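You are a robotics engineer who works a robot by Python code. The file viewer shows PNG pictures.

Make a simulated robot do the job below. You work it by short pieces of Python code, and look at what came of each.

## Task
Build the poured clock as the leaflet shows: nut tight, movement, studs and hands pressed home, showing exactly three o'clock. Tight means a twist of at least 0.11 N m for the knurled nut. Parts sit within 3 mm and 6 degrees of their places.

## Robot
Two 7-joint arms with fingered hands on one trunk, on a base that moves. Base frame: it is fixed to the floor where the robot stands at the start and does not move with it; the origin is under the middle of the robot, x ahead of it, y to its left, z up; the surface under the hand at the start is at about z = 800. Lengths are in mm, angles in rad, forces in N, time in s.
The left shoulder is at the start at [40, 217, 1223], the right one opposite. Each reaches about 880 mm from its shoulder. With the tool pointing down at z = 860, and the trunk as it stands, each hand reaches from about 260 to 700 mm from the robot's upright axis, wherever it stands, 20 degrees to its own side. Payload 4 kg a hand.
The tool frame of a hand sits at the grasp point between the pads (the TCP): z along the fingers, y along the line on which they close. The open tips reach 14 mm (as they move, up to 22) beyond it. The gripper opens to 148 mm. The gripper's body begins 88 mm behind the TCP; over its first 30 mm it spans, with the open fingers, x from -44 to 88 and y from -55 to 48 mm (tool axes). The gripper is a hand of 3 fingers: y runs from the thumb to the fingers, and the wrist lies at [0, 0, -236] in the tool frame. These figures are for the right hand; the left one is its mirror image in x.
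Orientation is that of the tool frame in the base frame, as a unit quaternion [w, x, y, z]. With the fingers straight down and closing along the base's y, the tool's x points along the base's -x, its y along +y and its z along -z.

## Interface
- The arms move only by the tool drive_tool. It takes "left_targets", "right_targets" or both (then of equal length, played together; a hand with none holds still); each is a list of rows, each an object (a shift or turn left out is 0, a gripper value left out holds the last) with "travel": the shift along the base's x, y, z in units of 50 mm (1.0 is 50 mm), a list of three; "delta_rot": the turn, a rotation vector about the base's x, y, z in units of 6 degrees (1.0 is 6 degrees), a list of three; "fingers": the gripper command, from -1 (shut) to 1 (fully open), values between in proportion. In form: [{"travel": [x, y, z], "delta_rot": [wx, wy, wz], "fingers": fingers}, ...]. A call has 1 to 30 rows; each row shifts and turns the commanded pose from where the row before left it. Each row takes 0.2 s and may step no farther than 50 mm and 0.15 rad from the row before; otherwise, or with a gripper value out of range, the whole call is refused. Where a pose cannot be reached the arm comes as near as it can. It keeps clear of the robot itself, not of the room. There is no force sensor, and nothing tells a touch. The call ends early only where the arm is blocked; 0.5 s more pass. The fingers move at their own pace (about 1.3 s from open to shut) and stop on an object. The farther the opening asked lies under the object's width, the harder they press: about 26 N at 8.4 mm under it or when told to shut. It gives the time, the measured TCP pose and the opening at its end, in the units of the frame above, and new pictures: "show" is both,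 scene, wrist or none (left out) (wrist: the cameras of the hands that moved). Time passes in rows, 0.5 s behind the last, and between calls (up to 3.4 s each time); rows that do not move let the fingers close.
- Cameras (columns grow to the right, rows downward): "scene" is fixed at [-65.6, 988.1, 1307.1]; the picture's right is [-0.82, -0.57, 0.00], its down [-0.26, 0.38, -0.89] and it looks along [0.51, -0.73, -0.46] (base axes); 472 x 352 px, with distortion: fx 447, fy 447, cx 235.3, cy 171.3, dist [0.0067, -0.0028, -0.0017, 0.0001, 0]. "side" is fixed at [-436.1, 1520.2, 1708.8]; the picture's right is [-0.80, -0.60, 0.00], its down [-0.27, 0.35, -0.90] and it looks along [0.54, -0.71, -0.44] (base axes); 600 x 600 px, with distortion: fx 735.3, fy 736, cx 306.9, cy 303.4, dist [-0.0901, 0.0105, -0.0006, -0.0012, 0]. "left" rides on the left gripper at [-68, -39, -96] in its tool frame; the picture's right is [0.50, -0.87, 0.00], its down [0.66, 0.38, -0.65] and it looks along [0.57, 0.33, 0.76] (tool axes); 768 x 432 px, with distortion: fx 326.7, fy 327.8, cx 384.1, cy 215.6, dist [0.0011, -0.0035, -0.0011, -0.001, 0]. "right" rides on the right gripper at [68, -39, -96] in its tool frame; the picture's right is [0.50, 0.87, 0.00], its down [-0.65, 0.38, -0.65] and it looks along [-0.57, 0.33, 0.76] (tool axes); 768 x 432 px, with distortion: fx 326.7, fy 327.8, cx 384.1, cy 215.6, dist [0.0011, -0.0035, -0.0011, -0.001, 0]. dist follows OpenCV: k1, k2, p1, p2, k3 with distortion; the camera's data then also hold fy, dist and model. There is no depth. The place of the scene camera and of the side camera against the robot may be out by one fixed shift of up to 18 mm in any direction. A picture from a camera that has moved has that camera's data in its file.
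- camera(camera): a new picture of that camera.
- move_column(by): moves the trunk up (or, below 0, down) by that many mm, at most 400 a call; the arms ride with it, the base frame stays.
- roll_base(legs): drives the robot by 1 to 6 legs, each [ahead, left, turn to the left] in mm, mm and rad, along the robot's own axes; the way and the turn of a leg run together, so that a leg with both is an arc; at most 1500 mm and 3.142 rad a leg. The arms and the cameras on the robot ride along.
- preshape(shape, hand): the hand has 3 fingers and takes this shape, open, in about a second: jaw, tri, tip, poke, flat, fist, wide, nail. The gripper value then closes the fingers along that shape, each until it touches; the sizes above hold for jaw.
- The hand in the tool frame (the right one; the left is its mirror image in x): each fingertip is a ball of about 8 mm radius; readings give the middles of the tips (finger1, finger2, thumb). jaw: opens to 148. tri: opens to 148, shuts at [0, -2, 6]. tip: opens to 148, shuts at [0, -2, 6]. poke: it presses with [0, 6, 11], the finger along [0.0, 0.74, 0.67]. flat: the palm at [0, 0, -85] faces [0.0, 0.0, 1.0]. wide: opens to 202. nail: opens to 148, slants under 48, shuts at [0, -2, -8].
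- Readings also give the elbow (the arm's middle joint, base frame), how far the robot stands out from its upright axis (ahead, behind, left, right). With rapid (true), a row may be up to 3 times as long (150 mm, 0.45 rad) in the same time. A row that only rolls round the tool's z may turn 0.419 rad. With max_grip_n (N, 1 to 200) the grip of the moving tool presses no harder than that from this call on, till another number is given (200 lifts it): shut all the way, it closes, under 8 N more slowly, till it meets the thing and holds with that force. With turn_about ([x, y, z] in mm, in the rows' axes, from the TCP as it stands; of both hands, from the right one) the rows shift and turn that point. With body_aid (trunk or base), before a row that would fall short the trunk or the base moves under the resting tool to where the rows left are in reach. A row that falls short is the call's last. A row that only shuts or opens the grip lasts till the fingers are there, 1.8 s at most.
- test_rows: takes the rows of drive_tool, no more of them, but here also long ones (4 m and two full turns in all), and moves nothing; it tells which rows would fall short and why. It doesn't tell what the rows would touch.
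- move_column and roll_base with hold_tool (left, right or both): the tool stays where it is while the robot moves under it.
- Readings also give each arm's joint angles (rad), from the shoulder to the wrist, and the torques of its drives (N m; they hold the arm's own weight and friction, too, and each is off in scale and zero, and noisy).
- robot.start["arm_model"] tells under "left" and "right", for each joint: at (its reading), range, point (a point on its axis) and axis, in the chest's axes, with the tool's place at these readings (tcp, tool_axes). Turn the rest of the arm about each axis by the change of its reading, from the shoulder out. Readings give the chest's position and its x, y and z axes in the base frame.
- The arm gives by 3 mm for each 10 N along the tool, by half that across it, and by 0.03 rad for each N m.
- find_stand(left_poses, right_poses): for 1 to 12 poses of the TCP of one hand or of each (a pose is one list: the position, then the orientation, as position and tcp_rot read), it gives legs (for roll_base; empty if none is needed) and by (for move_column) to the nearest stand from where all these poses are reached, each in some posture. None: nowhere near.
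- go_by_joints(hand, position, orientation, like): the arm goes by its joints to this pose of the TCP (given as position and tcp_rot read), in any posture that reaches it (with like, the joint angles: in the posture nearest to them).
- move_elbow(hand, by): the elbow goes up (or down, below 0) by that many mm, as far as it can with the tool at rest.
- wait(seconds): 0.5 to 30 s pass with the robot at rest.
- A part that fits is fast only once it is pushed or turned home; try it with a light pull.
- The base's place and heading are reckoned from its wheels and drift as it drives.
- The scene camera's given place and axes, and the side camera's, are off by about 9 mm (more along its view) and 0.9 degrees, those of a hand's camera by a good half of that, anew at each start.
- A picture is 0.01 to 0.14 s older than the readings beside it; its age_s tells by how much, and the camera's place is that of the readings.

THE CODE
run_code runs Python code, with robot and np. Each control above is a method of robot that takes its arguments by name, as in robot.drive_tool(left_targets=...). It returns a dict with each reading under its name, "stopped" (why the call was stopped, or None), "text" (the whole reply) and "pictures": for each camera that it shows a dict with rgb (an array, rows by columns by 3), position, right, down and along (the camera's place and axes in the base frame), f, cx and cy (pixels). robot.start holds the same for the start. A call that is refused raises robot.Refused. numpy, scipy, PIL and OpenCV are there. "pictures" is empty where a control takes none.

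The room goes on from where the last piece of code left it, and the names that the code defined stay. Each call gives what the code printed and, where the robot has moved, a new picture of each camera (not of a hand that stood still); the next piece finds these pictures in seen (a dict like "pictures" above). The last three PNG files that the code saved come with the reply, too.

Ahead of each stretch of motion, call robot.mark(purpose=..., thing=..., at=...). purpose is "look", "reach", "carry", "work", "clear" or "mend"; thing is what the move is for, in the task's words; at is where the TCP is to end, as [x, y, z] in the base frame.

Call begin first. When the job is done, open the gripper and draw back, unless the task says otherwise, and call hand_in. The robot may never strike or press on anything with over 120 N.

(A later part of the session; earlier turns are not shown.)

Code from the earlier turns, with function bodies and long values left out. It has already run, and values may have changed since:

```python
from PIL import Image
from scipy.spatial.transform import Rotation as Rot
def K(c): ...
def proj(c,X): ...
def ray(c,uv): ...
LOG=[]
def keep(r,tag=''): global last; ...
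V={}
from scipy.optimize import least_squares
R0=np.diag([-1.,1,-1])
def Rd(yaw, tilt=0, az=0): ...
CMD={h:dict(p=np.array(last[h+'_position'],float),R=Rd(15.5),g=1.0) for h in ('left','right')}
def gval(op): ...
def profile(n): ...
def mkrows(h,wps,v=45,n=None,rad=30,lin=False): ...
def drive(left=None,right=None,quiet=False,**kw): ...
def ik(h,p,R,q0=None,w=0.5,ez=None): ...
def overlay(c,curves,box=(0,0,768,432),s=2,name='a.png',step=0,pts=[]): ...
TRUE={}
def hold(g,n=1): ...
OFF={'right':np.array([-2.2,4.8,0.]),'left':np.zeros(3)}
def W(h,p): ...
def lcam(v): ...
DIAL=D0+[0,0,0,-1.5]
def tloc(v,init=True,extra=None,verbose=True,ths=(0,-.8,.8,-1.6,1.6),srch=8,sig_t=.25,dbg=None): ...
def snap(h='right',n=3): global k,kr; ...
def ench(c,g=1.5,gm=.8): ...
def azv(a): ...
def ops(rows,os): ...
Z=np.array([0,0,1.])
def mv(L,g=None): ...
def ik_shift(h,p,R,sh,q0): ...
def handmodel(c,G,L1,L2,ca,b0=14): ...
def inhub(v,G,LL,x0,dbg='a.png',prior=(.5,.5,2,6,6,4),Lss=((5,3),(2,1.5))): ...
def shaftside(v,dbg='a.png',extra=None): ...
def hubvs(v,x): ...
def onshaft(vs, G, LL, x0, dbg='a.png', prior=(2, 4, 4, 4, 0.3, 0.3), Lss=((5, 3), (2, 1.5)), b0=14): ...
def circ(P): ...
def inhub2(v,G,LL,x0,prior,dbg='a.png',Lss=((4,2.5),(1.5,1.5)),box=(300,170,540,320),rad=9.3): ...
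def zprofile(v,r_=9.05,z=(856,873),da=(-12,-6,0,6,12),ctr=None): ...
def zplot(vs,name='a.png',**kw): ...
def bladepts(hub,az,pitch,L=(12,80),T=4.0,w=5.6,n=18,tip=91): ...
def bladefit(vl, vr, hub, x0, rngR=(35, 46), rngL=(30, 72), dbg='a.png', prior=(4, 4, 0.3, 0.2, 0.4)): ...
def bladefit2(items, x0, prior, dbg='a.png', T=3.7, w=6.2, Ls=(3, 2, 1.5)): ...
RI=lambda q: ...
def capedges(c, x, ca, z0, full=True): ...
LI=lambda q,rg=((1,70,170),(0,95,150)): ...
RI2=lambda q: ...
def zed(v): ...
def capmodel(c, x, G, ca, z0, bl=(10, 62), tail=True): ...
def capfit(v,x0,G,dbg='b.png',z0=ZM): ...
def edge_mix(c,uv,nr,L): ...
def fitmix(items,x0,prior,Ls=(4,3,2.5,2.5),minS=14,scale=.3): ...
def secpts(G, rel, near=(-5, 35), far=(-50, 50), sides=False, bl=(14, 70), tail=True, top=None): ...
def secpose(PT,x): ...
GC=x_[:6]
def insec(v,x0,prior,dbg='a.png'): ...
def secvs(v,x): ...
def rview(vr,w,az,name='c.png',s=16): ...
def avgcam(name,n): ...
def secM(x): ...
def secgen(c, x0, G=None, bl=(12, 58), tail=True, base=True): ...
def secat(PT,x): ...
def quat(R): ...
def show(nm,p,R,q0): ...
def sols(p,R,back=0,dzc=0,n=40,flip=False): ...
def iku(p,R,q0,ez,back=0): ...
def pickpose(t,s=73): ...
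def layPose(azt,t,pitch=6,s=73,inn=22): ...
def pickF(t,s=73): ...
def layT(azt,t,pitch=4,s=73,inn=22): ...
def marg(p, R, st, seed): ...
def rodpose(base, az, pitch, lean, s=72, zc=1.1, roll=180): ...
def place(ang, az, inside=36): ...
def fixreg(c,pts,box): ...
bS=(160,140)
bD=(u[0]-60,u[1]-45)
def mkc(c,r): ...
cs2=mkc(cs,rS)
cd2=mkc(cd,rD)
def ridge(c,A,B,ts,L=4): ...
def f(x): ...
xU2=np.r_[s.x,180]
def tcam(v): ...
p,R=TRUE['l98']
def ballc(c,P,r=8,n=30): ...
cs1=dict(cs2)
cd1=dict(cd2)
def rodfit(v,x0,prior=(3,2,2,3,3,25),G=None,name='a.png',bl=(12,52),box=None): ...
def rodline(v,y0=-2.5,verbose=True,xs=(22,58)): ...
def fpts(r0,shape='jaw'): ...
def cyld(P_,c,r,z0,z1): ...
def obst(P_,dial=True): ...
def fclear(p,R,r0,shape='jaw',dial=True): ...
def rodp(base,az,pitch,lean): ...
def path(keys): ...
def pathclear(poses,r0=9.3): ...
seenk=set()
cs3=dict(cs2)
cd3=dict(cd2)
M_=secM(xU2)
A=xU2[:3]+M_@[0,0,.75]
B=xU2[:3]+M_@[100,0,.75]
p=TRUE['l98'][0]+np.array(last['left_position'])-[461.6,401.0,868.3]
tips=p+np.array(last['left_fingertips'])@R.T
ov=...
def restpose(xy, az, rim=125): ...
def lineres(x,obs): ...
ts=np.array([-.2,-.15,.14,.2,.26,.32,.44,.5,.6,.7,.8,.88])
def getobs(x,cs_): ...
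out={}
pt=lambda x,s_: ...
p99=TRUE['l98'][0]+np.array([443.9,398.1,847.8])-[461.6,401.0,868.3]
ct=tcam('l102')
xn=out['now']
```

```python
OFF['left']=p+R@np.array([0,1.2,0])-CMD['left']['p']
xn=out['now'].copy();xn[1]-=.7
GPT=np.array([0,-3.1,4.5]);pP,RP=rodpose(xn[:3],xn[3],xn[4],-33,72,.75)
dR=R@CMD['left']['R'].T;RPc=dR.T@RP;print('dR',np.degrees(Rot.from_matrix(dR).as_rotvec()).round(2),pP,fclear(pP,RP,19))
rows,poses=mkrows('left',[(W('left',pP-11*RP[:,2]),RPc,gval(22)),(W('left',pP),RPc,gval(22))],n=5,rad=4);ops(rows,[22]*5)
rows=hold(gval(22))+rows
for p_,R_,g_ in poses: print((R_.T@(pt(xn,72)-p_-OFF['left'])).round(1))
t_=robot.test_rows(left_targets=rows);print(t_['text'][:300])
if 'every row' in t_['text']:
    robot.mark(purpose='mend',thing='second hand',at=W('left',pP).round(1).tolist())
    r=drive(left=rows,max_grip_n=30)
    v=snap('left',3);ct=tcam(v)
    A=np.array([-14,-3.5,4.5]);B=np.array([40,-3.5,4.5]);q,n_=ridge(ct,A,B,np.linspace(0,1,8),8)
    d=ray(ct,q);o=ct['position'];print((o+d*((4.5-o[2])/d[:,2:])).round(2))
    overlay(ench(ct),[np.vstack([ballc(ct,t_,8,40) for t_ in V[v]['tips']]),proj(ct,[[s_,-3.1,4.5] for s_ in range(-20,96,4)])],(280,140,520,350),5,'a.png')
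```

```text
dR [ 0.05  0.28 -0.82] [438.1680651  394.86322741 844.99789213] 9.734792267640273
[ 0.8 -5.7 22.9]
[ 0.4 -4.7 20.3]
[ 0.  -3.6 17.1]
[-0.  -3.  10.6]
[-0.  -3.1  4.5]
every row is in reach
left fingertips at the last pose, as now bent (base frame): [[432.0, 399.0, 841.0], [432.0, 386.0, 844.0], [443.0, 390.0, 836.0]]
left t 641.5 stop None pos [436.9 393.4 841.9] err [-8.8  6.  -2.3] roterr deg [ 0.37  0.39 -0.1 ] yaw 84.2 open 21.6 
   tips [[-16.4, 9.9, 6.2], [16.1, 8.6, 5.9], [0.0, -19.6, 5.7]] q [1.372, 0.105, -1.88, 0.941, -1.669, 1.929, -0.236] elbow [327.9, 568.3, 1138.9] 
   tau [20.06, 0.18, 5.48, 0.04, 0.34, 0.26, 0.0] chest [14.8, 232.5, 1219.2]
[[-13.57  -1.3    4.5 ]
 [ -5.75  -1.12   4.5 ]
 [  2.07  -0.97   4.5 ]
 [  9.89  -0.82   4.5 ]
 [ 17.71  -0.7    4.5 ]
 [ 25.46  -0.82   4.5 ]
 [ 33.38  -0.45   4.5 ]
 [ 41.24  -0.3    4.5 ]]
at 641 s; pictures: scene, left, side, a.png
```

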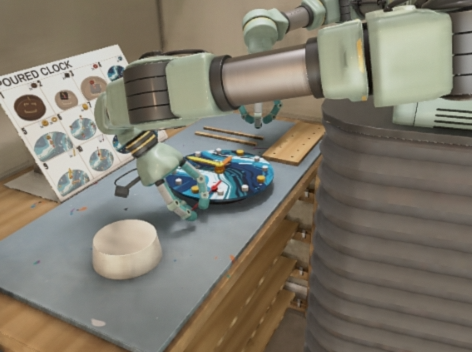

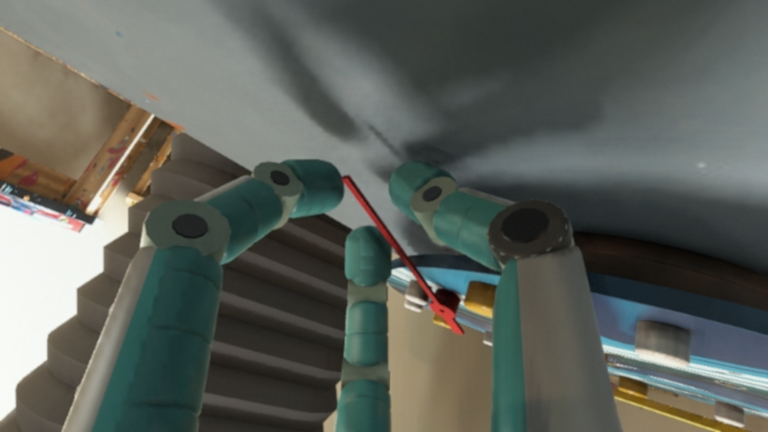

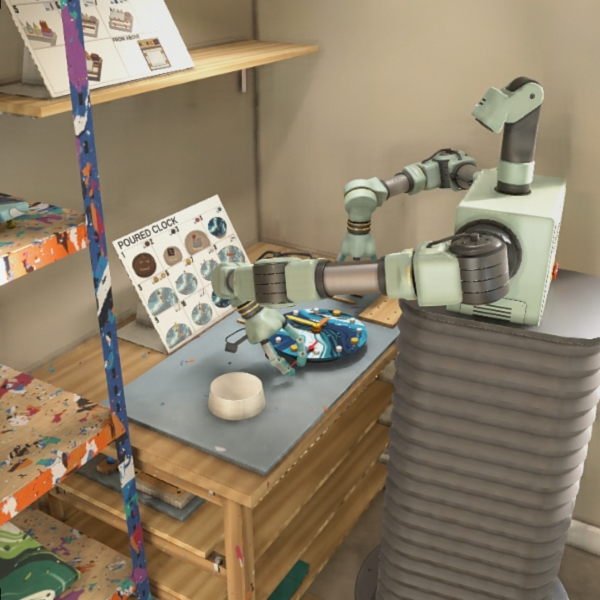

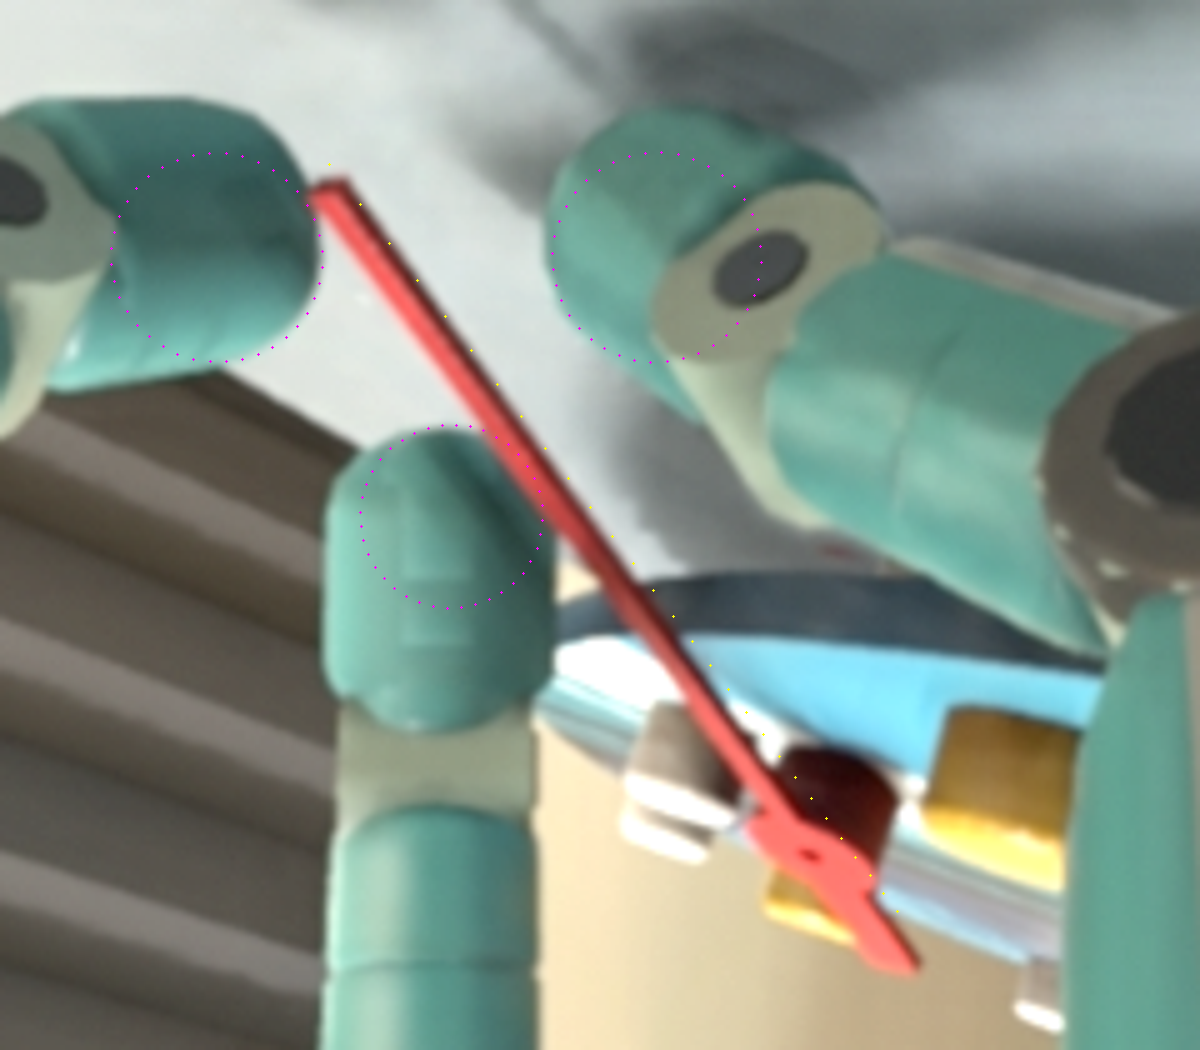

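```python
Rt=dR@CMD['left']['R'];pos0=np.array(r['left_position']);rod0=np.array([0,-2.0,2.4])
def rodnow(v,z):
    ct=tcam(v);A=np.array([24,-3.,4.5]);B=np.array([55,-3.,4.5]);q,n_=ridge(ct,A,B,np.linspace(0,1,7),8)
    d=ray(ct,q);o=ct['position'];P_=(o+d*((z-o[2])/d[:,2:]));k_=np.polyfit(P_[:,0],P_[:,1],1);print('y(x) at z=%.1f'%z,P_[:,1].round(1),'at 0: %.2f slope %.3f'%(k_[1],k_[0]))
def show(v,nm='a.png',z=5.5):
    ct=tcam(v);return overlay(ench(ct),[np.vstack([ballc(ct,t_,8,40) for t_ in V[v]['tips']]),proj(ct,[[s_,-3.1,z] for s_ in range(-20,96,4)])],(280,140,520,350),5,nm)
r=drive(left=ops(mv([Rt@[0,.7,-1.2],Rt@[0,.6,-1.0],[0,0,0]],0),[22,16,16]))
rn=rod0-Rt.T@(np.array(r['left_position'])-pos0);print('rod by readings',rn.round(2))
v=snap('left',3);rodnow(v,rn[2]);_=show(v)
```

```text
left t 642.5 stop None pos [437.6 394.  844.5] err [-8.2  5.9 -2.1] roterr deg [ 0.37  0.39 -0.1 ] yaw 84.2 open 15.9 
   tips [[-12.2, 6.8, 4.4], [11.9, 7.0, 6.3], [0.4, -15.5, 4.1]] q [1.379, 0.106, -1.88, 0.944, -1.669, 1.934, -0.236] elbow [328.9, 571.2, 1137.9] 
   tau [20.45, 0.03, 5.38, -0.25, 0.37, 0.36, -0.06] chest [14.8, 232.5, 1219.2]
rod by readings [-0.06 -2.89  5.01]
y(x) at z=5.0 [-3.3 -2.8 -2.8 -2.3 -1.9 -1.9 -1.4] at 0: -4.66 slope 0.058
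at 643 s; pictures: scene, left, side, a.png
```

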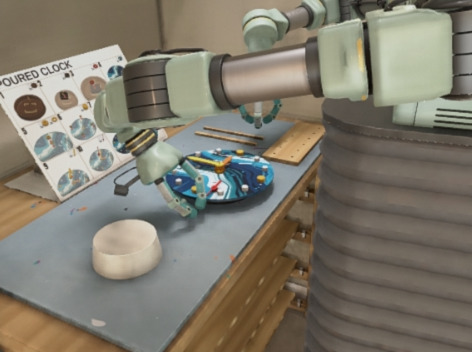

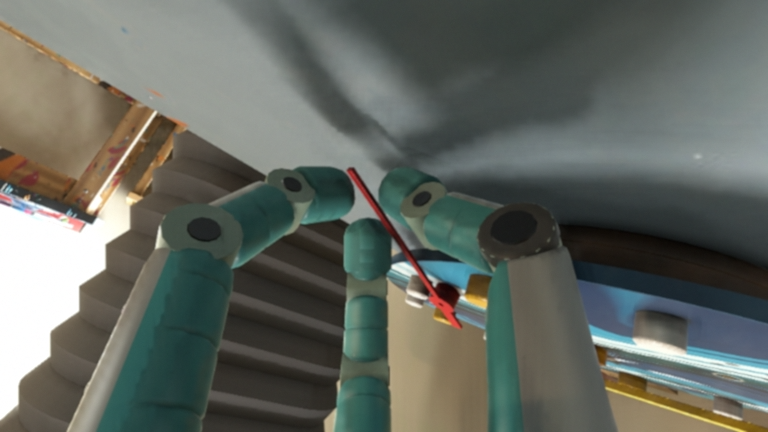

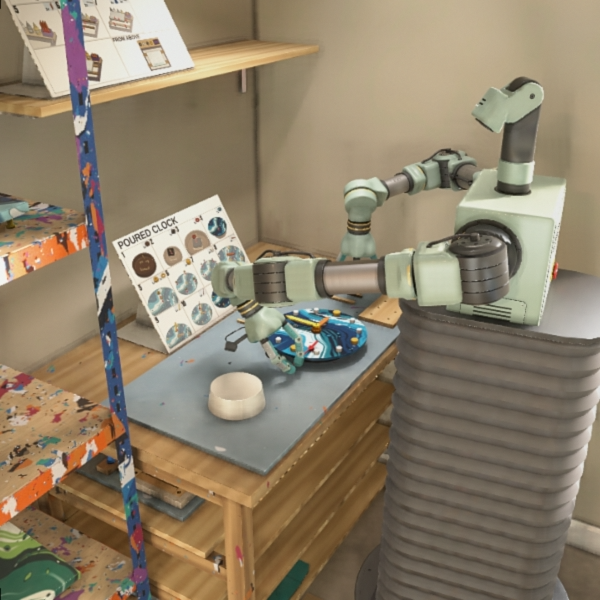

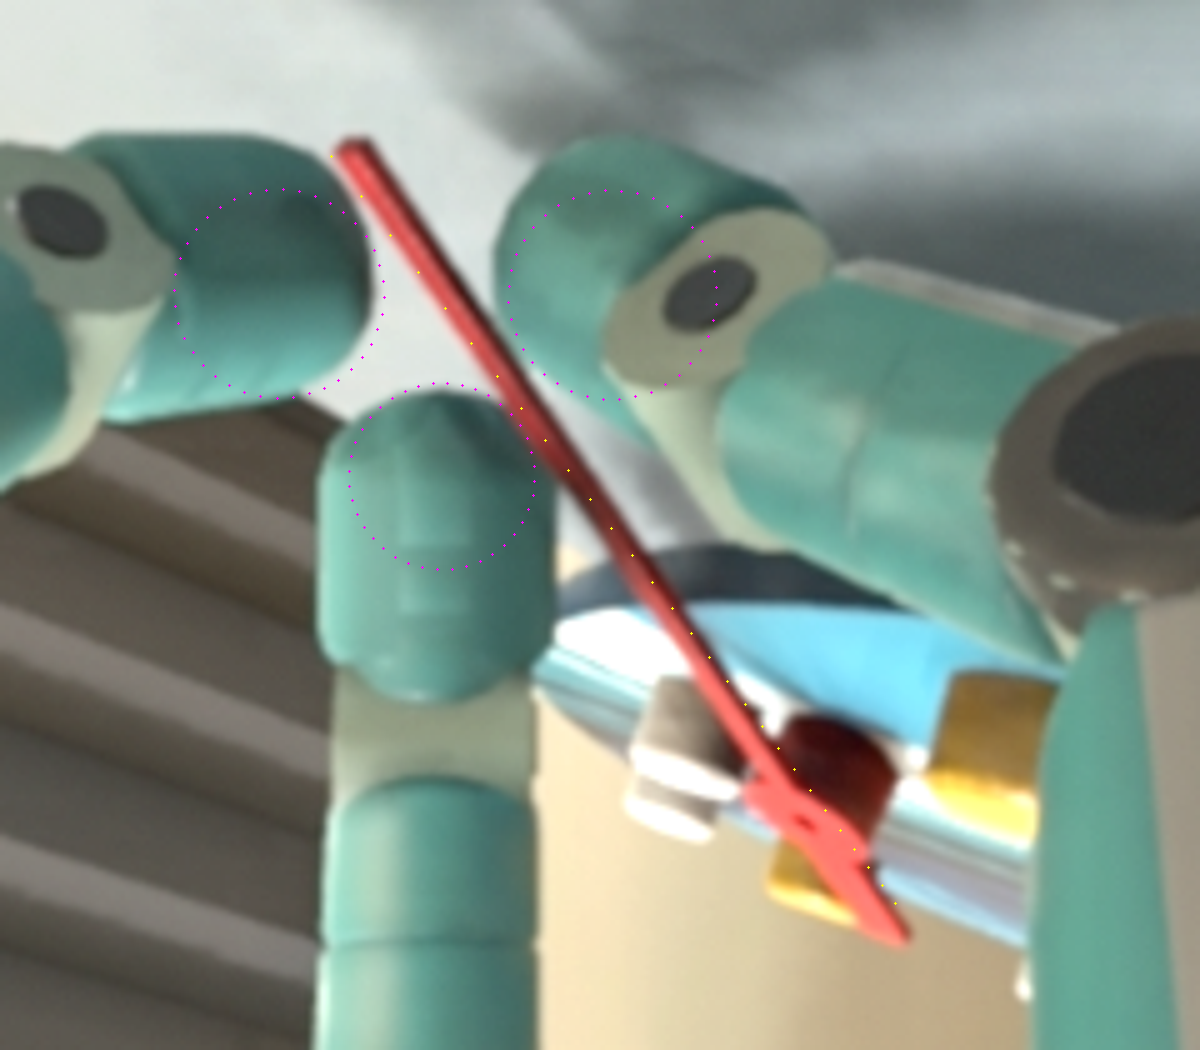

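```python
r=drive(left=ops(hold(0,4),[12.5,12.5,8,8]),max_grip_n=1.5)
rn=rod0-Rt.T@(np.array(r['left_position'])-pos0);print('rod by readings',rn.round(2))
v=snap('left',3);rodnow(v,5.);_=show(v)
```

```text
left t 644.1 stop None pos [437.6 394.  844.4] err [-8.2  5.9 -2.2] roterr deg [ 0.37  0.39 -0.1 ] yaw 84.2 open 9.5 
   tips [[-10.3, 6.0, 5.0], [10.3, 6.2, 4.9], [-0.1, -12.0, 5.8]] q [1.379, 0.106, -1.88, 0.944, -1.669, 1.932, -0.236] elbow [328.9, 571.2, 1137.9] 
   tau [20.34, -0.28, 5.31, -0.24, 0.4, 0.36, -0.05] chest [14.8, 232.5, 1219.2]
rod by readings [-0.03 -2.84  4.93]
y(x) at z=5.0 [-2.7 -2.3 -2.4 -2.2 -1.9 -2.  -1.6] at 0: -3.35 slope 0.029
at 644 s; pictures: scene, left, side, a.png
```

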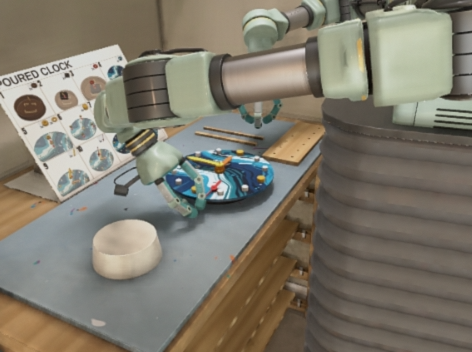

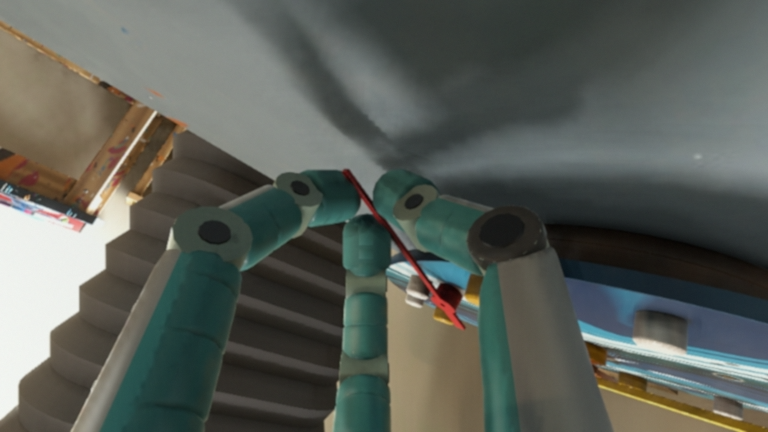

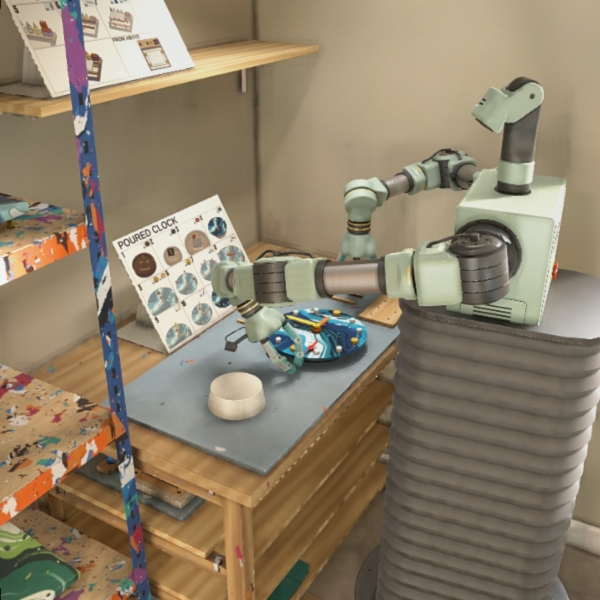

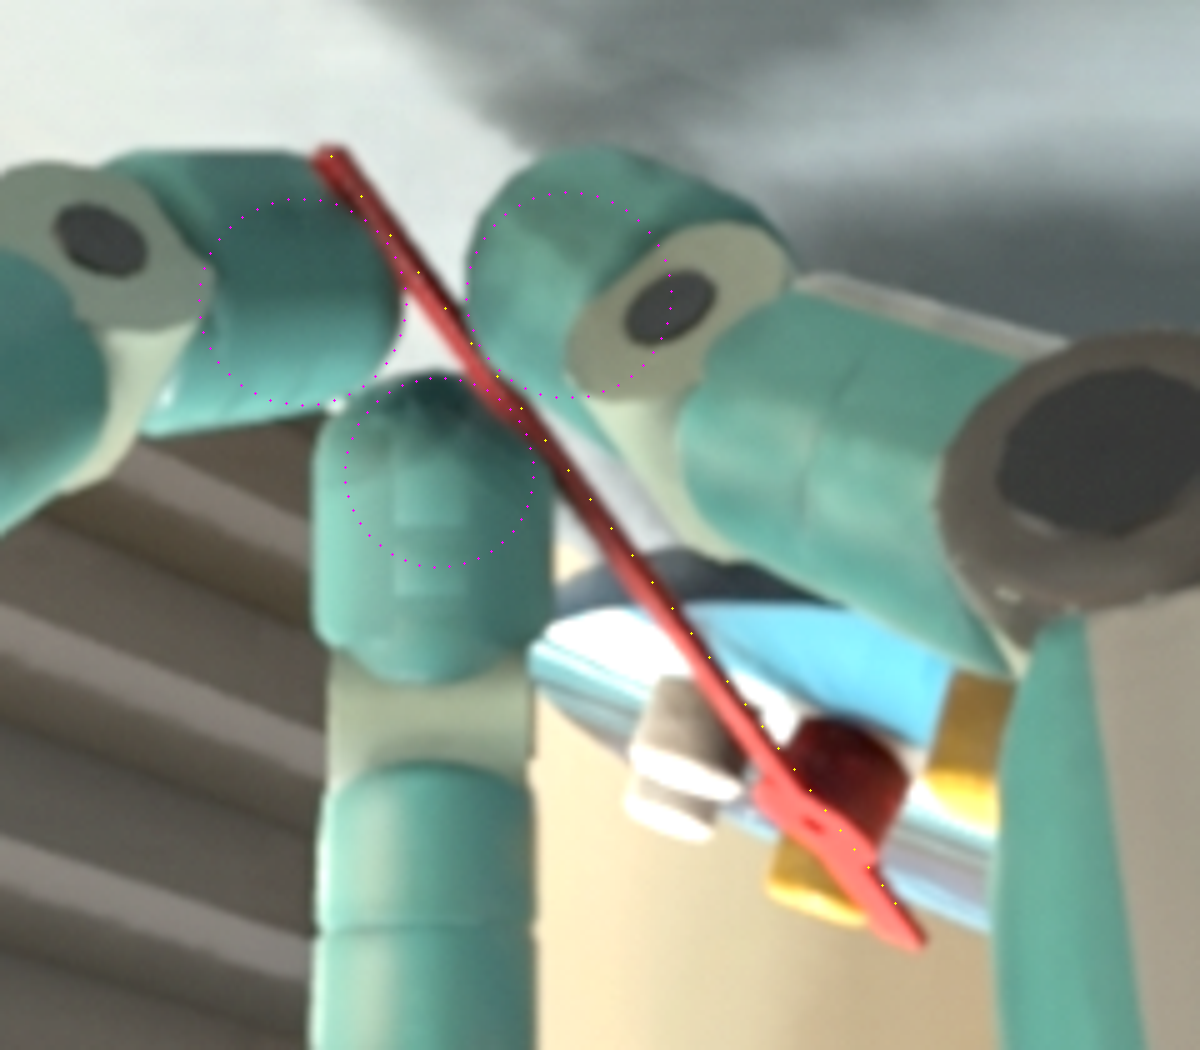

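```python
GB=GC.copy();GB[2]=1.3;GB[4]=1.5
def rodfit(v,x0,prior=(2,1.5,1.,1.5,1.,12),G=GB,name='a.png',bl=(12,52),box=None):
    cl=lcam(v);x=np.array(x0,float);PT=secgen(cl,x,G=G,bl=bl)
    x,inf=fitmix([(cl,lambda y:secat(PT,y))],x,prior,Ls=(4,3,2.5,2.5,2))
    print(v,x.round(2),inf['n'],round(inf['med'],2),round(inf['inl'],2),inf['sd'].round(2));M_=secM(x)
    sg=-x[0]/M_[0,0];a=R0.T@M_[:,2];print(' s at pinch %.1f'%sg,'rod in tool',(R0.T@(x[:3]+M_@[sg,0,.75])).round(2),'base',(R0.T@x[:3]).round(1),'cap axis from z %.1f'%np.degrees(np.arctan2(-a[1],a[2])))
    u=proj(cl,x[:3])[0].astype(int)
    if name: overlay(ench(cl),inf['cur'][0],box or (u[0]-70,u[1]-75,u[0]+40,u[1]+40),8,name)
    return x
xa=rodfit('l104',[-73,-1.5,-4.2,-2,0,147],name='b.png');xL=rodfit('l105',[-73,-1.5,-4.5,-1,0,140])
```

```text
l104 [-70.77  -1.31  -3.92  -2.04   0.17 148.73] 58 0.21 0.86 [0.79 0.25 0.57 0.25 0.57 0.89]
 s at pinch 70.8 rod in tool [ 0.02 -4.22  4.78] base [70.8 -1.3  3.9] cap axis from z 31.2
l105 [-7.287e+01 -1.770e+00 -4.360e+00 -1.400e-01  7.800e-01  1.466e+02] 58 0.19 0.84 [0.75 0.23 0.55 0.32 0.7  0.76]
 s at pinch 72.9 rod in tool [ 0.01 -2.36  5.98] base [72.9 -1.8  4.4] cap axis from z 33.4
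at 644 s; pictures: b.png, a.png
```

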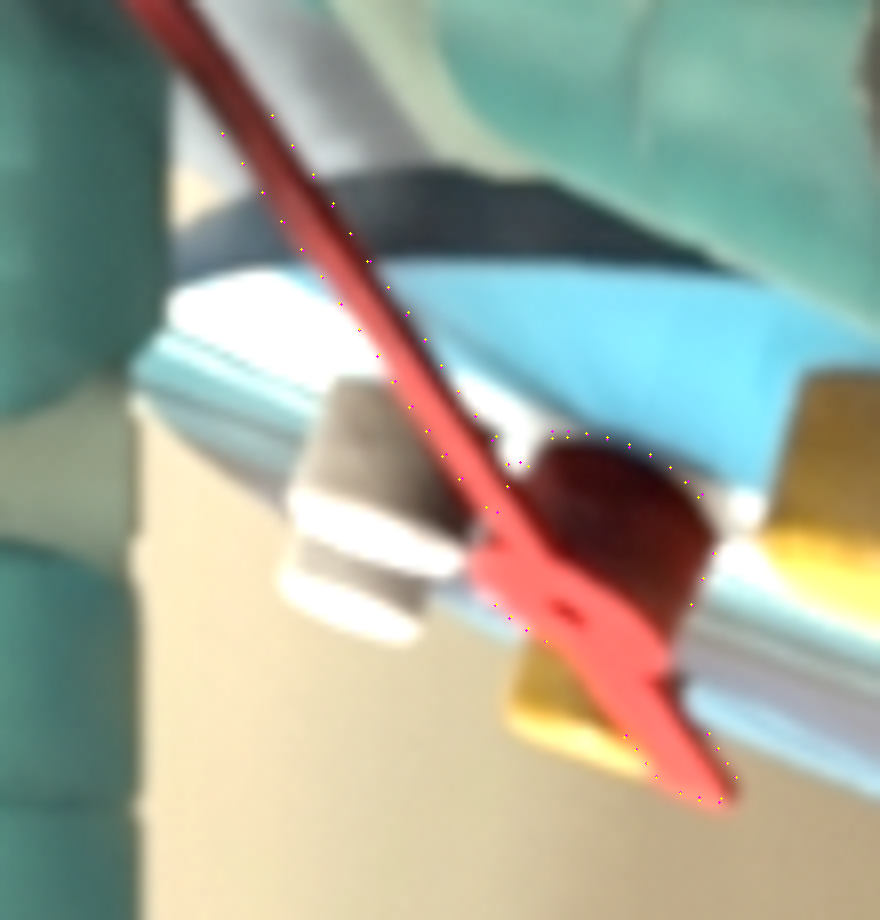

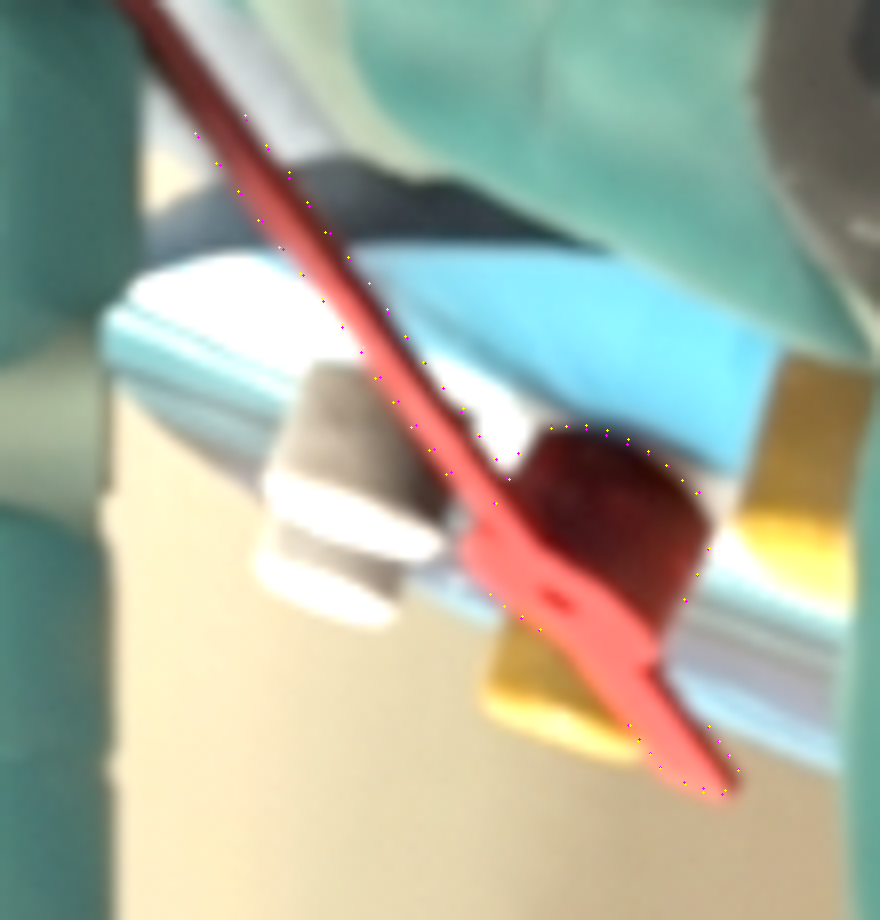

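```python
OFF['left']=pP+np.array(last['left_position'])-pos0+[-.4,-.7,-2.3]-CMD['left']['p'];print(OFF['left'])
GP2=np.array([0,-3.,5.5]);SG=73;G8=gval(8)
def rodc(base,az,pitch,lean):
    p_,R_=rodp(base,az,pitch,lean);return W('left',p_),dR.T@R_,None
pT=CMD['left']['p']+OFF['left'];Rt=dR@CMD['left']['R'];bN=pT+Rt@(GP2+[SG,0,0]);print(bN)
k1=rodc(bN+[0,0,5],87.8,14.8,-8)
rows,poses=mkrows('left',[k1],n=5);print(pathclear(poses,12).round(0).T)
robot.mark(purpose='mend',thing='second hand',at=k1[0].round(1).tolist())
r=drive(left=rows,max_grip_n=1.5)
v=snap('left',2);rodnow(v,5.5);_=show(v)
```

```text
[-7.33993336  6.6969612  -1.42225171]
[435.21267468 322.66587106 857.83211711]
[[14. 15. 15. 16. 16.]
 [-1. -0.  1.  3.  3.]
 [-2. -0.  2.  3.  4.]]
left t 645.7 stop None pos [434.4 393.9 850.5] err [-8.7  5.8 -0.8] roterr deg [0.34 0.36 0.01] yaw 87.6 open 9.2 
   tips [[-9.3, 5.8, 4.6], [9.2, 5.8, 5.1], [0.2, -11.2, 5.5]] q [1.328, 0.403, -1.677, 1.592, -1.958, 1.496, 0.405] elbow [282.1, 664.3, 1135.5] 
   tau [17.81, 0.9, 7.0, 0.93, 0.33, -0.09, -0.1] chest [14.0, 231.3, 1223.8]
y(x) at z=5.5 [-3.3 -3.7 -4.1 -4.1 -4.3 -4.6 -4.9] at 0: -2.19 slope -0.049
at 646 s; pictures: scene, left, side, a.png
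```

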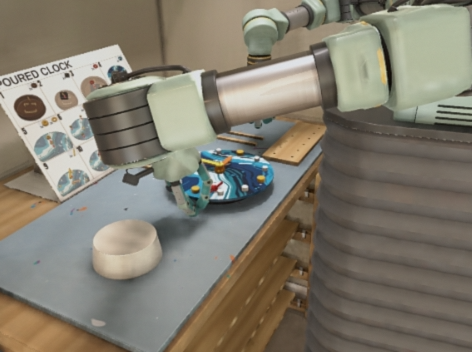

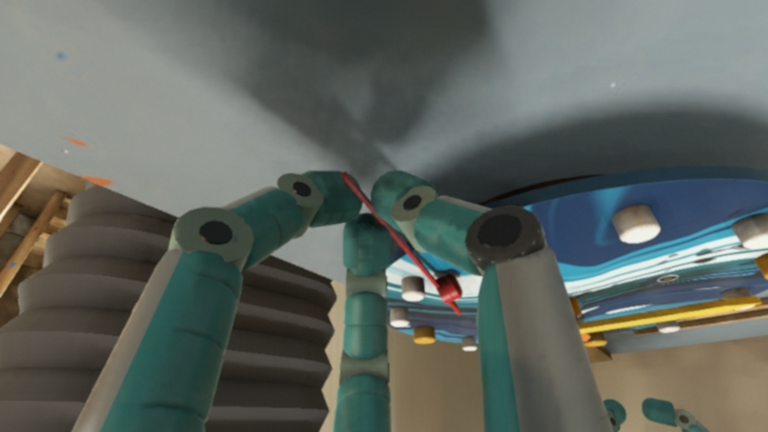

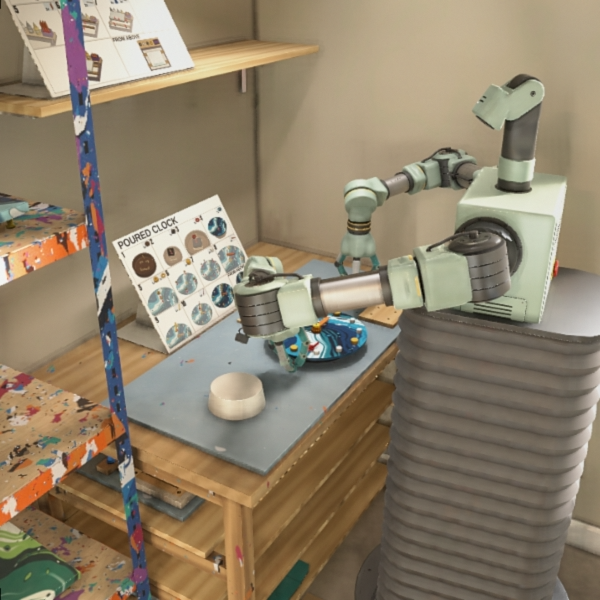

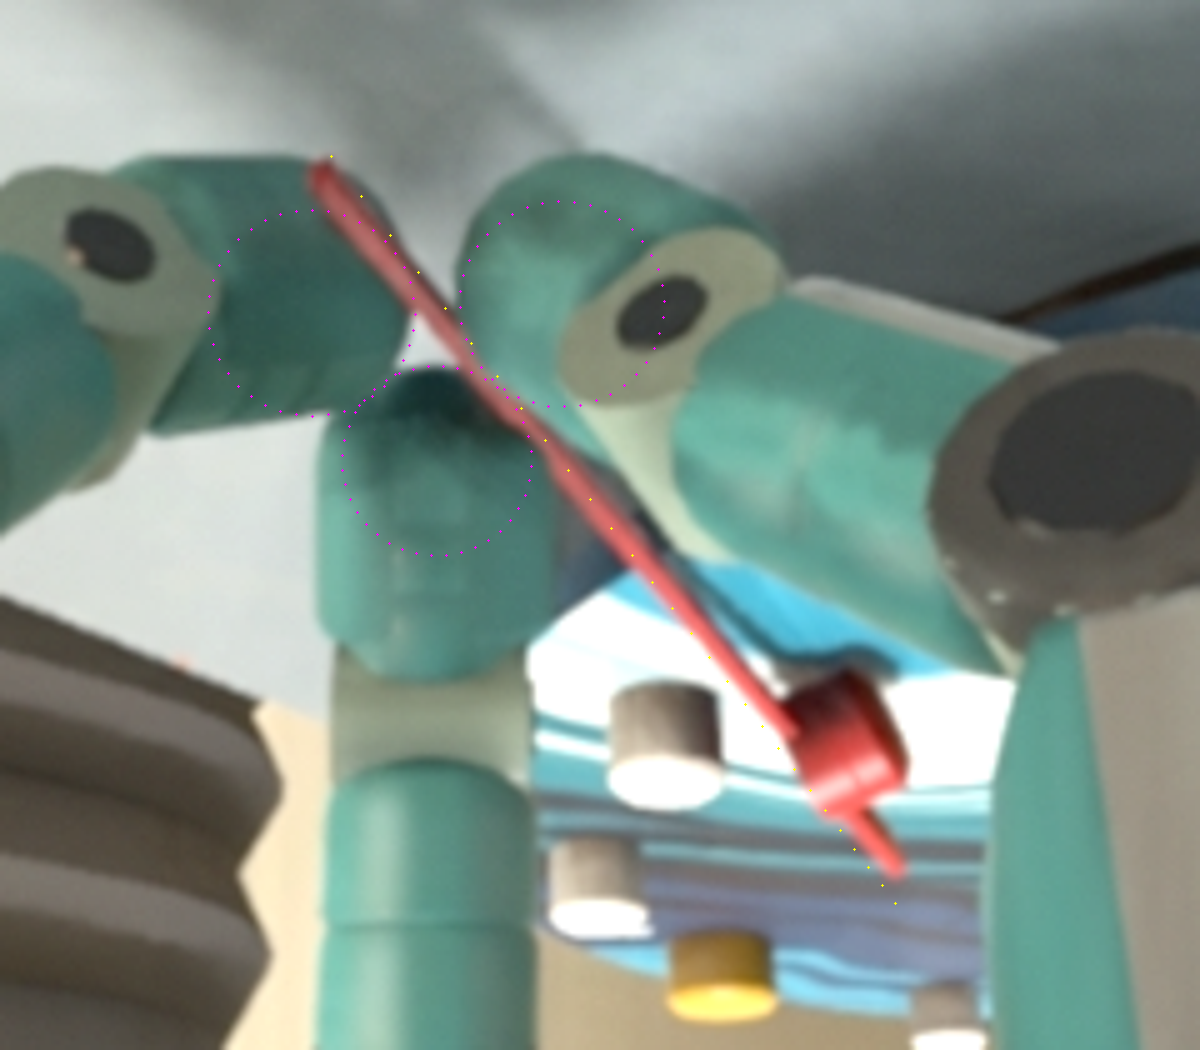

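```python
tloc(v);p,R=TRUE[v];print('OFF',p-CMD['left']['p'],np.degrees(Rot.from_matrix(R@CMD['left']['R'].T).as_rotvec()).round(2))
xL=rodfit(v,[-74,-3,-12.5,0,-7,92],prior=(2,.6,2,.5,2,8),name='b.png')
Q=R@R0.T;bw=p+Q@xL[:3];Mw=Q@secM(xL);print('base',bw.round(1),'blade',Mw[:,0].round(3),'az %.1f'%np.degrees(np.arctan2(Mw[1,0],Mw[0,0])),'phi %.1f'%np.degrees(np.arccos(-Mw[2,2])))
print(last['text'][:700])
```

```text
l106 blocks 43 ncc 0.88 rms 0.36 tcp [435.65 395.15 850.92] corr [ 1.22  0.76  0.12  0.14  0.03 -0.61] sd [0.58 0.94 0.42] yaw 86.98 tilt [ -8.59 -13.8 ]
OFF [-7.46076652  7.07493668 -0.35320895] [ 0.47  0.4  -0.64]
l106 [-69.53  -2.49 -10.65   0.36  -5.53  94.28] 57 0.2 0.98 [0.97 0.3  0.76 0.3  0.66 0.72]
 s at pinch 69.9 rod in tool [-0.01 -2.8   3.97] base [69.5 -2.5 10.7] cap axis from z 85.7
base [434.2 325.1 857.6] blade [ 0.042  0.987 -0.154] az 87.6 phi 77.8
t: 645.7
left_position: [434.4, 393.9, 850.5]
left_tcp_rot: [-0.139, -0.685, 0.714, -0.038]
left_opening: 9.2
left_shape: jaw
left_fingertips: [[-9.3, 5.8, 4.6], [9.2, 5.8, 5.1], [0.2, -11.2, 5.5]]
left_joint angles: [1.328, 0.403, -1.677, 1.592, -1.958, 1.496, 0.405]
left_joint torques: [17.81, 0.9, 7.0, 0.93, 0.33, -0.09, -0.1]
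left_elbow: [282.1, 664.3, 1135.5]
right_position: [502.4, 41.0, 897.5]
right_tcp_rot: [0.0, -0.706, 0.709, 0.001]
right_opening: 24.2
right_shape: nail
right_fingertips: [[17.5, 9.7, -7.9], [-17.8, 10.2, -8.4], [0.0, -19.7, -8.4]]
right_joint angles: [1.379, 1.077, -1.609, 2.021, -2.279, 1.721, 0.707]
right_joint torques: [12.71, 1.22, 6.66, 0.37, 0.01, -0.07, 0.27
at 646 s; pictures: b.png
```

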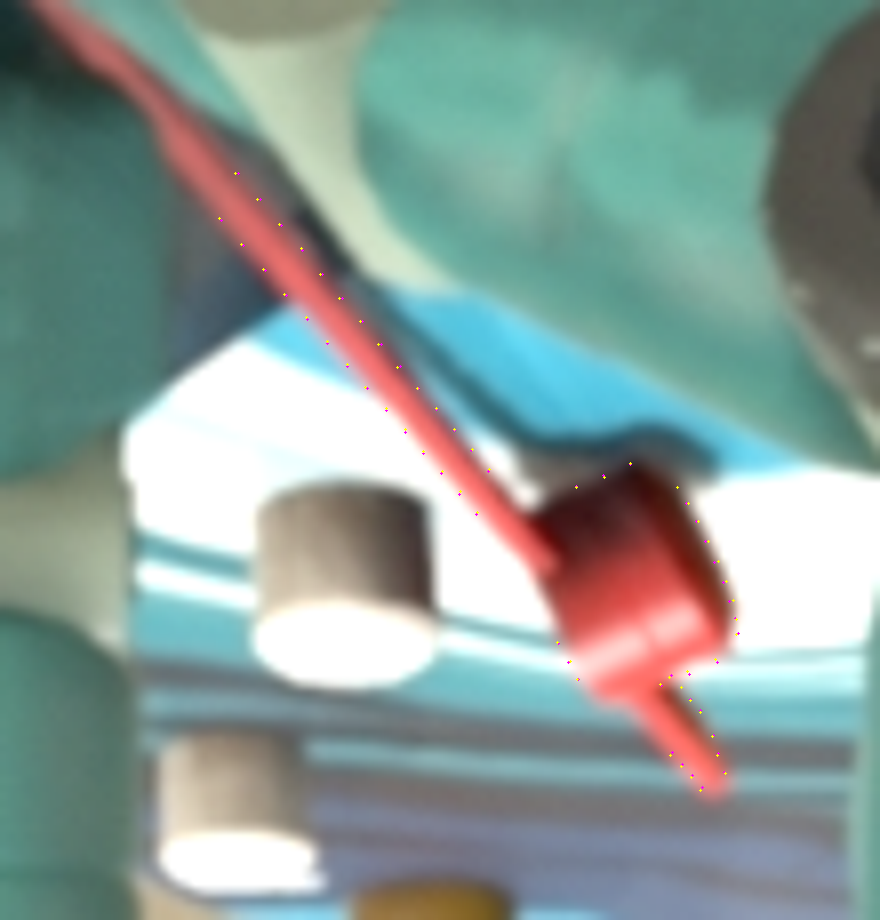

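```python
OFF['left']=p-CMD['left']['p'];dR=R@CMD['left']['R'].T
GP2=np.array([0,-2.8,4.]);SG=71;GAM=5.5
def rodp(base,az,pitch,lean):
    M_=secM([0,0,0,az,pitch,0]);a=M_[:,0];f=azv(az-90);dn=np.cross(f,a);dn*=-np.sign(dn[2]);z=np.sin(np.radians(lean))*f+np.cos(np.radians(lean))*dn;R=np.c_[-a,np.cross(z,-a),z]@Rot.from_rotvec([0,np.radians(GAM),0]).as_matrix()
    return np.array(base)+SG*a-R@GP2,R
pp,RR=rodp(bw,87.6,8.9,-8);print(pp-p,np.degrees(Rot.from_matrix(RR@R.T).as_rotvec()).round(1))
hb=lambda phi:848.23+6.85*np.sin(np.radians(phi))+max(0,9.18*np.cos(np.radians(phi)))
res=[]
for az in (55,60,65,70,75,80):
  for gx in np.arange(432,462,2):
    for gy in np.arange(308,332,2):
      for pit in (3,0,-4):
        b=np.array([gx,gy,hb(138)])
        rod=b+np.linspace(-25,95,60)[:,None]*secM([0,0,0,az,pit,0])[:,0];rc=obst(rod,False).min()
        if rc<5 or obst(b[None],False)[0]<12: continue
        p_,R_=rodp(b,az,pit,52);fc=min(fclear(p_,R_,11),fclear(p_,R_,17),fclear(p_-15*R_[:,2],R_,18))
        if fc<2: continue
        g=[fclear(np.r_[b[:2]+2*azv(az+90)[:2],849.],Rd(az+o_),19,'nail',False) for o_ in (0,60)]
        res.append((az,gx,gy,pit,rc,fc,*g))
res=np.array(res);sc_=np.minimum(np.minimum(res[:,4]-2,res[:,5]),res[:,6:].max(1))
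for az in (55,60,65,70,75,80):
    m=np.where(res[:,0]==az)[0];m=m[np.argsort(-sc_[m])[:2]]
    for i in m:
        p_,R_=rodp(np.r_[res[i,1:3],hb(138)],az,res[i,3],52);q_,e_,el=ik('left',W('left',p_),R_,w=.05);print(res[i].round(1),p_.round(0),q_.round(2),round(e_,2),el.round(0))
```

```text
[-0.70975552  1.17836588 -0.04164872] [0.  0.  0.4]
[ 55.  438.  328.    3.    5.    2.5  -8.5  -5. ] [475. 389. 849.] [ 0.89  0.69 -1.42  1.88 -2.54  0.63  0.27] 0.0 [ 163.  715. 1045.]
[ 55.  438.  328.    0.    5.    2.9  -8.5  -5. ] [475. 389. 853.] [ 0.89  0.69 -1.42  1.92 -2.64  0.68  0.3 ] 0.0 [ 163.  715. 1045.]
[ 60.  438.  328.    3.    7.8   5.1  -8.5  -5. ] [469. 392. 849.] [ 0.82  0.69 -1.36  1.95 -2.74  0.73  0.4 ] 0.0 [ 150.  713. 1030.]
[ 60.  438.  328.    0.    7.8   5.6  -8.5  -5. ] [469. 392. 853.] [ 0.83  0.69 -1.37  1.97 -2.82  0.78  0.42] 0.0 [ 153.  712. 1032.]
[ 65.  440.  322.   -4.    6.2   2.2  -0.5  -8.5] [466. 389. 858.] [ 0.48  0.54 -0.87  2.02 -2.86  1.11 -0.07] 17.81 [105. 659. 950.]
[ 65.  438.  322.    0.    8.    2.1  -0.9  -8.5] [464. 389. 853.] [ 0.44  0.53 -0.84  2.02 -2.86  1.11 -0.05] 6.46 [ 98. 652. 943.]
[ 70.  444.  322.   -4.    5.4   3.5   2.7  -8.5] [464. 391. 858.] [ 0.46  0.55 -0.85  2.01 -2.86  1.1  -0.03] 35.67 [100. 660. 949.]
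[ 70.  444.  322.    0.    5.4   3.1   2.7  -8.5] [464. 391. 853.] [ 0.42  0.52 -0.81  2.01 -2.86  1.1  -0.02] 23.89 [ 93. 651. 940.]
[ 75.  444.  322.   -4.    8.1   4.9   4.4  -8.5] [458. 392. 858.] [ 0.42  0.55 -0.8   2.02 -2.86  1.11 -0.02] 54.57 [ 90. 659. 944.]
[ 75.  444.  322.    0.    8.1   4.4   4.4  -8.5] [458. 392. 853.] [ 0.37  0.52 -0.75  2.01 -2.86  1.11 -0.02] 42.74 [ 80. 646. 932.]
[ 80.  444.  322.   -4.   10.6   5.7   6.   -8.5] [452. 393. 858.] [ 0.37  0.54 -0.74  2.03 -2.86  1.11 -0.02] 73.58 [ 77. 654. 937.]
[ 80.  446.  324.   -4.    9.    6.9   5.6  -8.5] [454. 395. 858.] [ 0.39  0.55 -0.75  2.03 -2.86  1.11  0.  ] 72.38 [ 80. 657. 940.]
at 646 s; pictures: none, as the robot has not moved
```

```python
from scipy.interpolate import PchipInterpolator
def hcont(pit,lean):
    ph=np.radians(lean+86);pr=np.radians(pit)
    return 848.23+max((6.85*np.sin(ph)+max(0,9.18*np.cos(ph)))*np.cos(pr)+.2, 24.75*np.sin(-pr)+2.8*np.sin(ph)*np.cos(pr))
def kpose(k_):
    b=np.array([k_[0],k_[1],hcont(k_[3],k_[4])+(k_[5] if len(k_)>5 else 0)]);return b,*rodp(b,*k_[2:5])
def krows(K_,n,g):
    K_=np.array(K_,float);S=[0]
    for a,b in zip(K_[:-1],K_[1:]):
        _,p1,R1=kpose(a);_,p2,R2=kpose(b);S.append(S[-1]+max(np.linalg.norm(p2-p1),330*Rot.from_matrix(R2@R1.T).magnitude()))
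    f=PchipInterpolator(S,K_);rows=[];pc=CMD['left']['p'];Rc=CMD['left']['R'];_,p0_,R0_=kpose(K_[0]);ep=pc-W('left',p0_);eR=Rot.from_matrix(Rc@(dR.T@R0_).T).as_rotvec();cl=[]
    for u_ in profile(n):
        k_=f(u_*S[-1]);b,p_,R_=kpose(k_);a=secM([0,0,0,k_[2],k_[3],0])[:,0];ca=np.sin(np.radians(k_[4]+86))*azv(k_[2]-90)-np.cos(np.radians(k_[4]+86))*Z
        cl.append((fclear(p_,R_,11.5),obst(b+np.linspace(-25,95,60)[:,None]*a,False).min()-1.5,obst((b+4.6*ca)[None],False)[0]-8.3,obst(b+np.linspace(15,95,40)[:,None]*a).min()-1.3))
        p2=W('left',p_)+ep*(1-u_);R2=Rot.from_rotvec(eR*(1-u_)).as_matrix()@dR.T@R_
        rows.append(dict(travel=((p2-pc)/50).tolist(),delta_rot=(Rot.from_matrix(R2@Rc.T).as_rotvec()/np.radians(6)).tolist(),fingers=g));pc,Rc=p2,R2
    print(np.array(cl).round(0).T,'max rot',max(np.linalg.norm(q_['delta_rot']) for q_ in rows)*.1047,'ep',ep.round(1));return rows,pc
K0=(434.2,325.1,87.6,8.9,-8);K1=(441,319,86,-9,0);K2=(457,313,76,-19,12);K3=(479,316,59,-17,38);K4=(491,327,50,-5,60)
rowsA,_=krows([K0,K1,K2,K3,K4],20,G8)
t_=robot.test_rows(left_targets=rowsA);print(t_['text'][:600])
b,p_,R_=kpose(K4);print(p_,'wrist',p_-236*R_[:,2],fclear(p_,R_,17),fclear(p_-15*R_[:,2],R_,18))
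```

```text
[[18. 18. 17. 17. 17. 18. 18. 16. 15. 15. 15. 15. 15. 14. 12. 10.  8.  6.
   6.  6.]
 [ 7.  8. 11. 13. 13. 10.  9.  9.  8.  8.  9. 10. 12. 14. 15. 15. 12.  9.
   9.  8.]
 [ 5.  6.  9. 12. 15. 18. 17. 17. 17. 16. 16. 16. 17. 17. 17. 16. 16. 15.
  14. 13.]
 [ 3.  6.  8.  8.  9. 10.  9.  9.  8.  8.  9. 10. 12. 13. 12. 11.  9.  7.
   5.  4.]] max rot 0.10807907550946921 ep [ 0.7 -1.2  0.8]
left hand would fall short: row 15, 16, 17 (row 15: joint 5 at its end (1 is at the shoulder); short by 2.0 mm and 0.052 rad; another posture of the arm reaches the last pose; with body_aid the robot looks for a place from which the rows are in reach)
left fingertips at the last pose, as now bent (base frame): [[540.0, 388.0, 850.0], [528.0, 376.0, 850.0], [540.0, 376.0, 865.0]]
[533.02016744 384.62007355 858.03494012] wrist [385.07930627 524.80912691 977.01616096] 2.6319591105381352 10.920255318409854
at 646 s; pictures: scene, side
```

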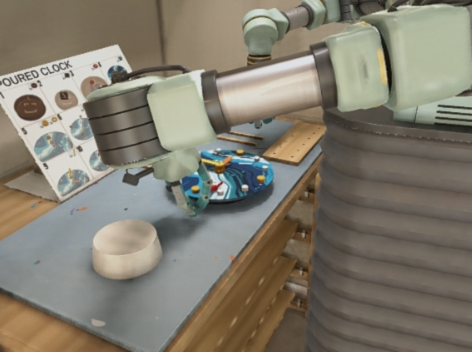

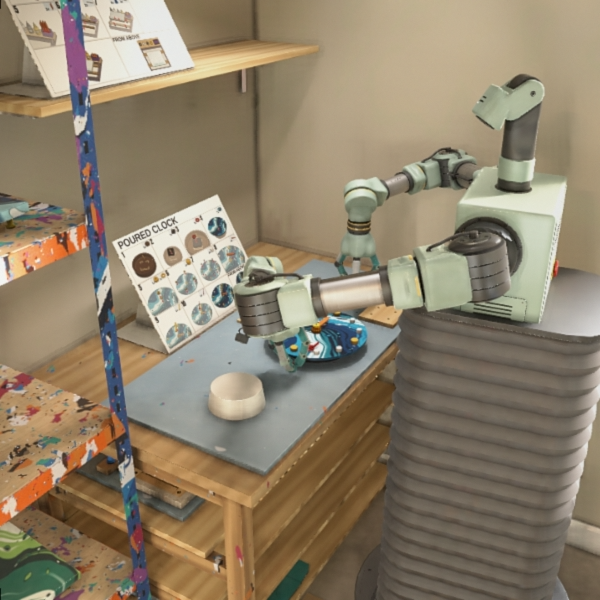

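```python
for K3,K3b,K4 in (((480,316,57,-16,24),(489,327,49,-5,40),(490,329,47,-1,59)),((480,316,55,-16,22),(488,327,47,-5,38),(488,329,45,-1,60))):
    rowsA,_=krows([K0,K1,(457,313,76,-19,8),K3,K3b,K4],20,G8)
    t_=robot.test_rows(left_targets=rowsA);print(t_['text'][:400])
    b,p_,R_=kpose(K4);print(p_,'wrist',p_-236*R_[:,2],fclear(p_,R_,17),fclear(p_-15*R_[:,2],R_,18),[fclear(np.r_[b[:2]+2*azv(K4[2]+90)[:2],849.],Rd(K4[2]+o_),19,'nail',False) for o_ in (0,60)])
```

```text
[[18. 18. 17. 17. 17. 19. 17. 16. 16. 17. 16. 14. 11.  9.  8.  8.  8.  7.
   7.  7.]
 [ 7.  8. 11. 14. 12.  9.  9.  8.  8. 10. 12. 15. 15. 11. 10.  9.  9.  9.
   9.  9.]
 [ 5.  6.  9. 12. 16. 17. 17. 17. 16. 17. 17. 18. 17. 15. 14. 13. 13. 12.
  12. 11.]
 [ 3.  6.  8.  9. 10.  9.  9.  8.  8. 10. 13. 12. 11.  8.  6.  6.  5.  4.
   3.  3.]] max rot 0.1135139838049217 ep [ 0.7 -1.2  0.8]
every row is in reach
left fingertips at the last pose, as now bent (base frame): [[542.0, 388.0, 845.0], [529.0, 376.0, 846.0], [542.0, 376.0, 860.0]]
[535.12937862 384.51410564 853.25486454] wrist [401.84797176 536.83752593 974.62060194] 3.8574678416240378 11.472555481037775 [np.float64(3.181397280583372), np.float64(-8.5)]
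[[18. 18. 17. 17. 17. 19. 17. 16. 16. 17. 15. 14. 10.  8.  8.  8.  7.  6.
   6.  6.]
 [ 7.  8. 11. 14. 11.  9.  9.  8.  9. 11. 14. 16. 13. 10.  9.  9.  9.  9.
   9.  9.]
 [ 5.  6.  9. 12. 17. 17. 17. 17. 17. 17. 17. 18. 16. 15. 13. 12. 11. 11.
  10. 10.]
 [ 4.  6.  8.  9. 10.  9.  9.  8.  9. 11. 13. 12. 10.  8.  6.  5.  5.  4.
   3.  3.]] max rot 0.11719121101735751 ep [ 0.7 -1.2  0.8]
every row is in reach
left fingertips at the last pose, as now bent (base frame): [[542.0, 386.0, 845.0], [529.0, 374.0, 846.0], [541.0, 374.0, 860.0]]
[535.04518107 382.90150561 853.07168718] wrist [405.7331617  541.29859404 970.90531577] 3.010642217838626 10.5077384581462 [np.float64(2.4891359057611453), np.float64(-8.5)]
at 646 s; pictures: scene, side
```

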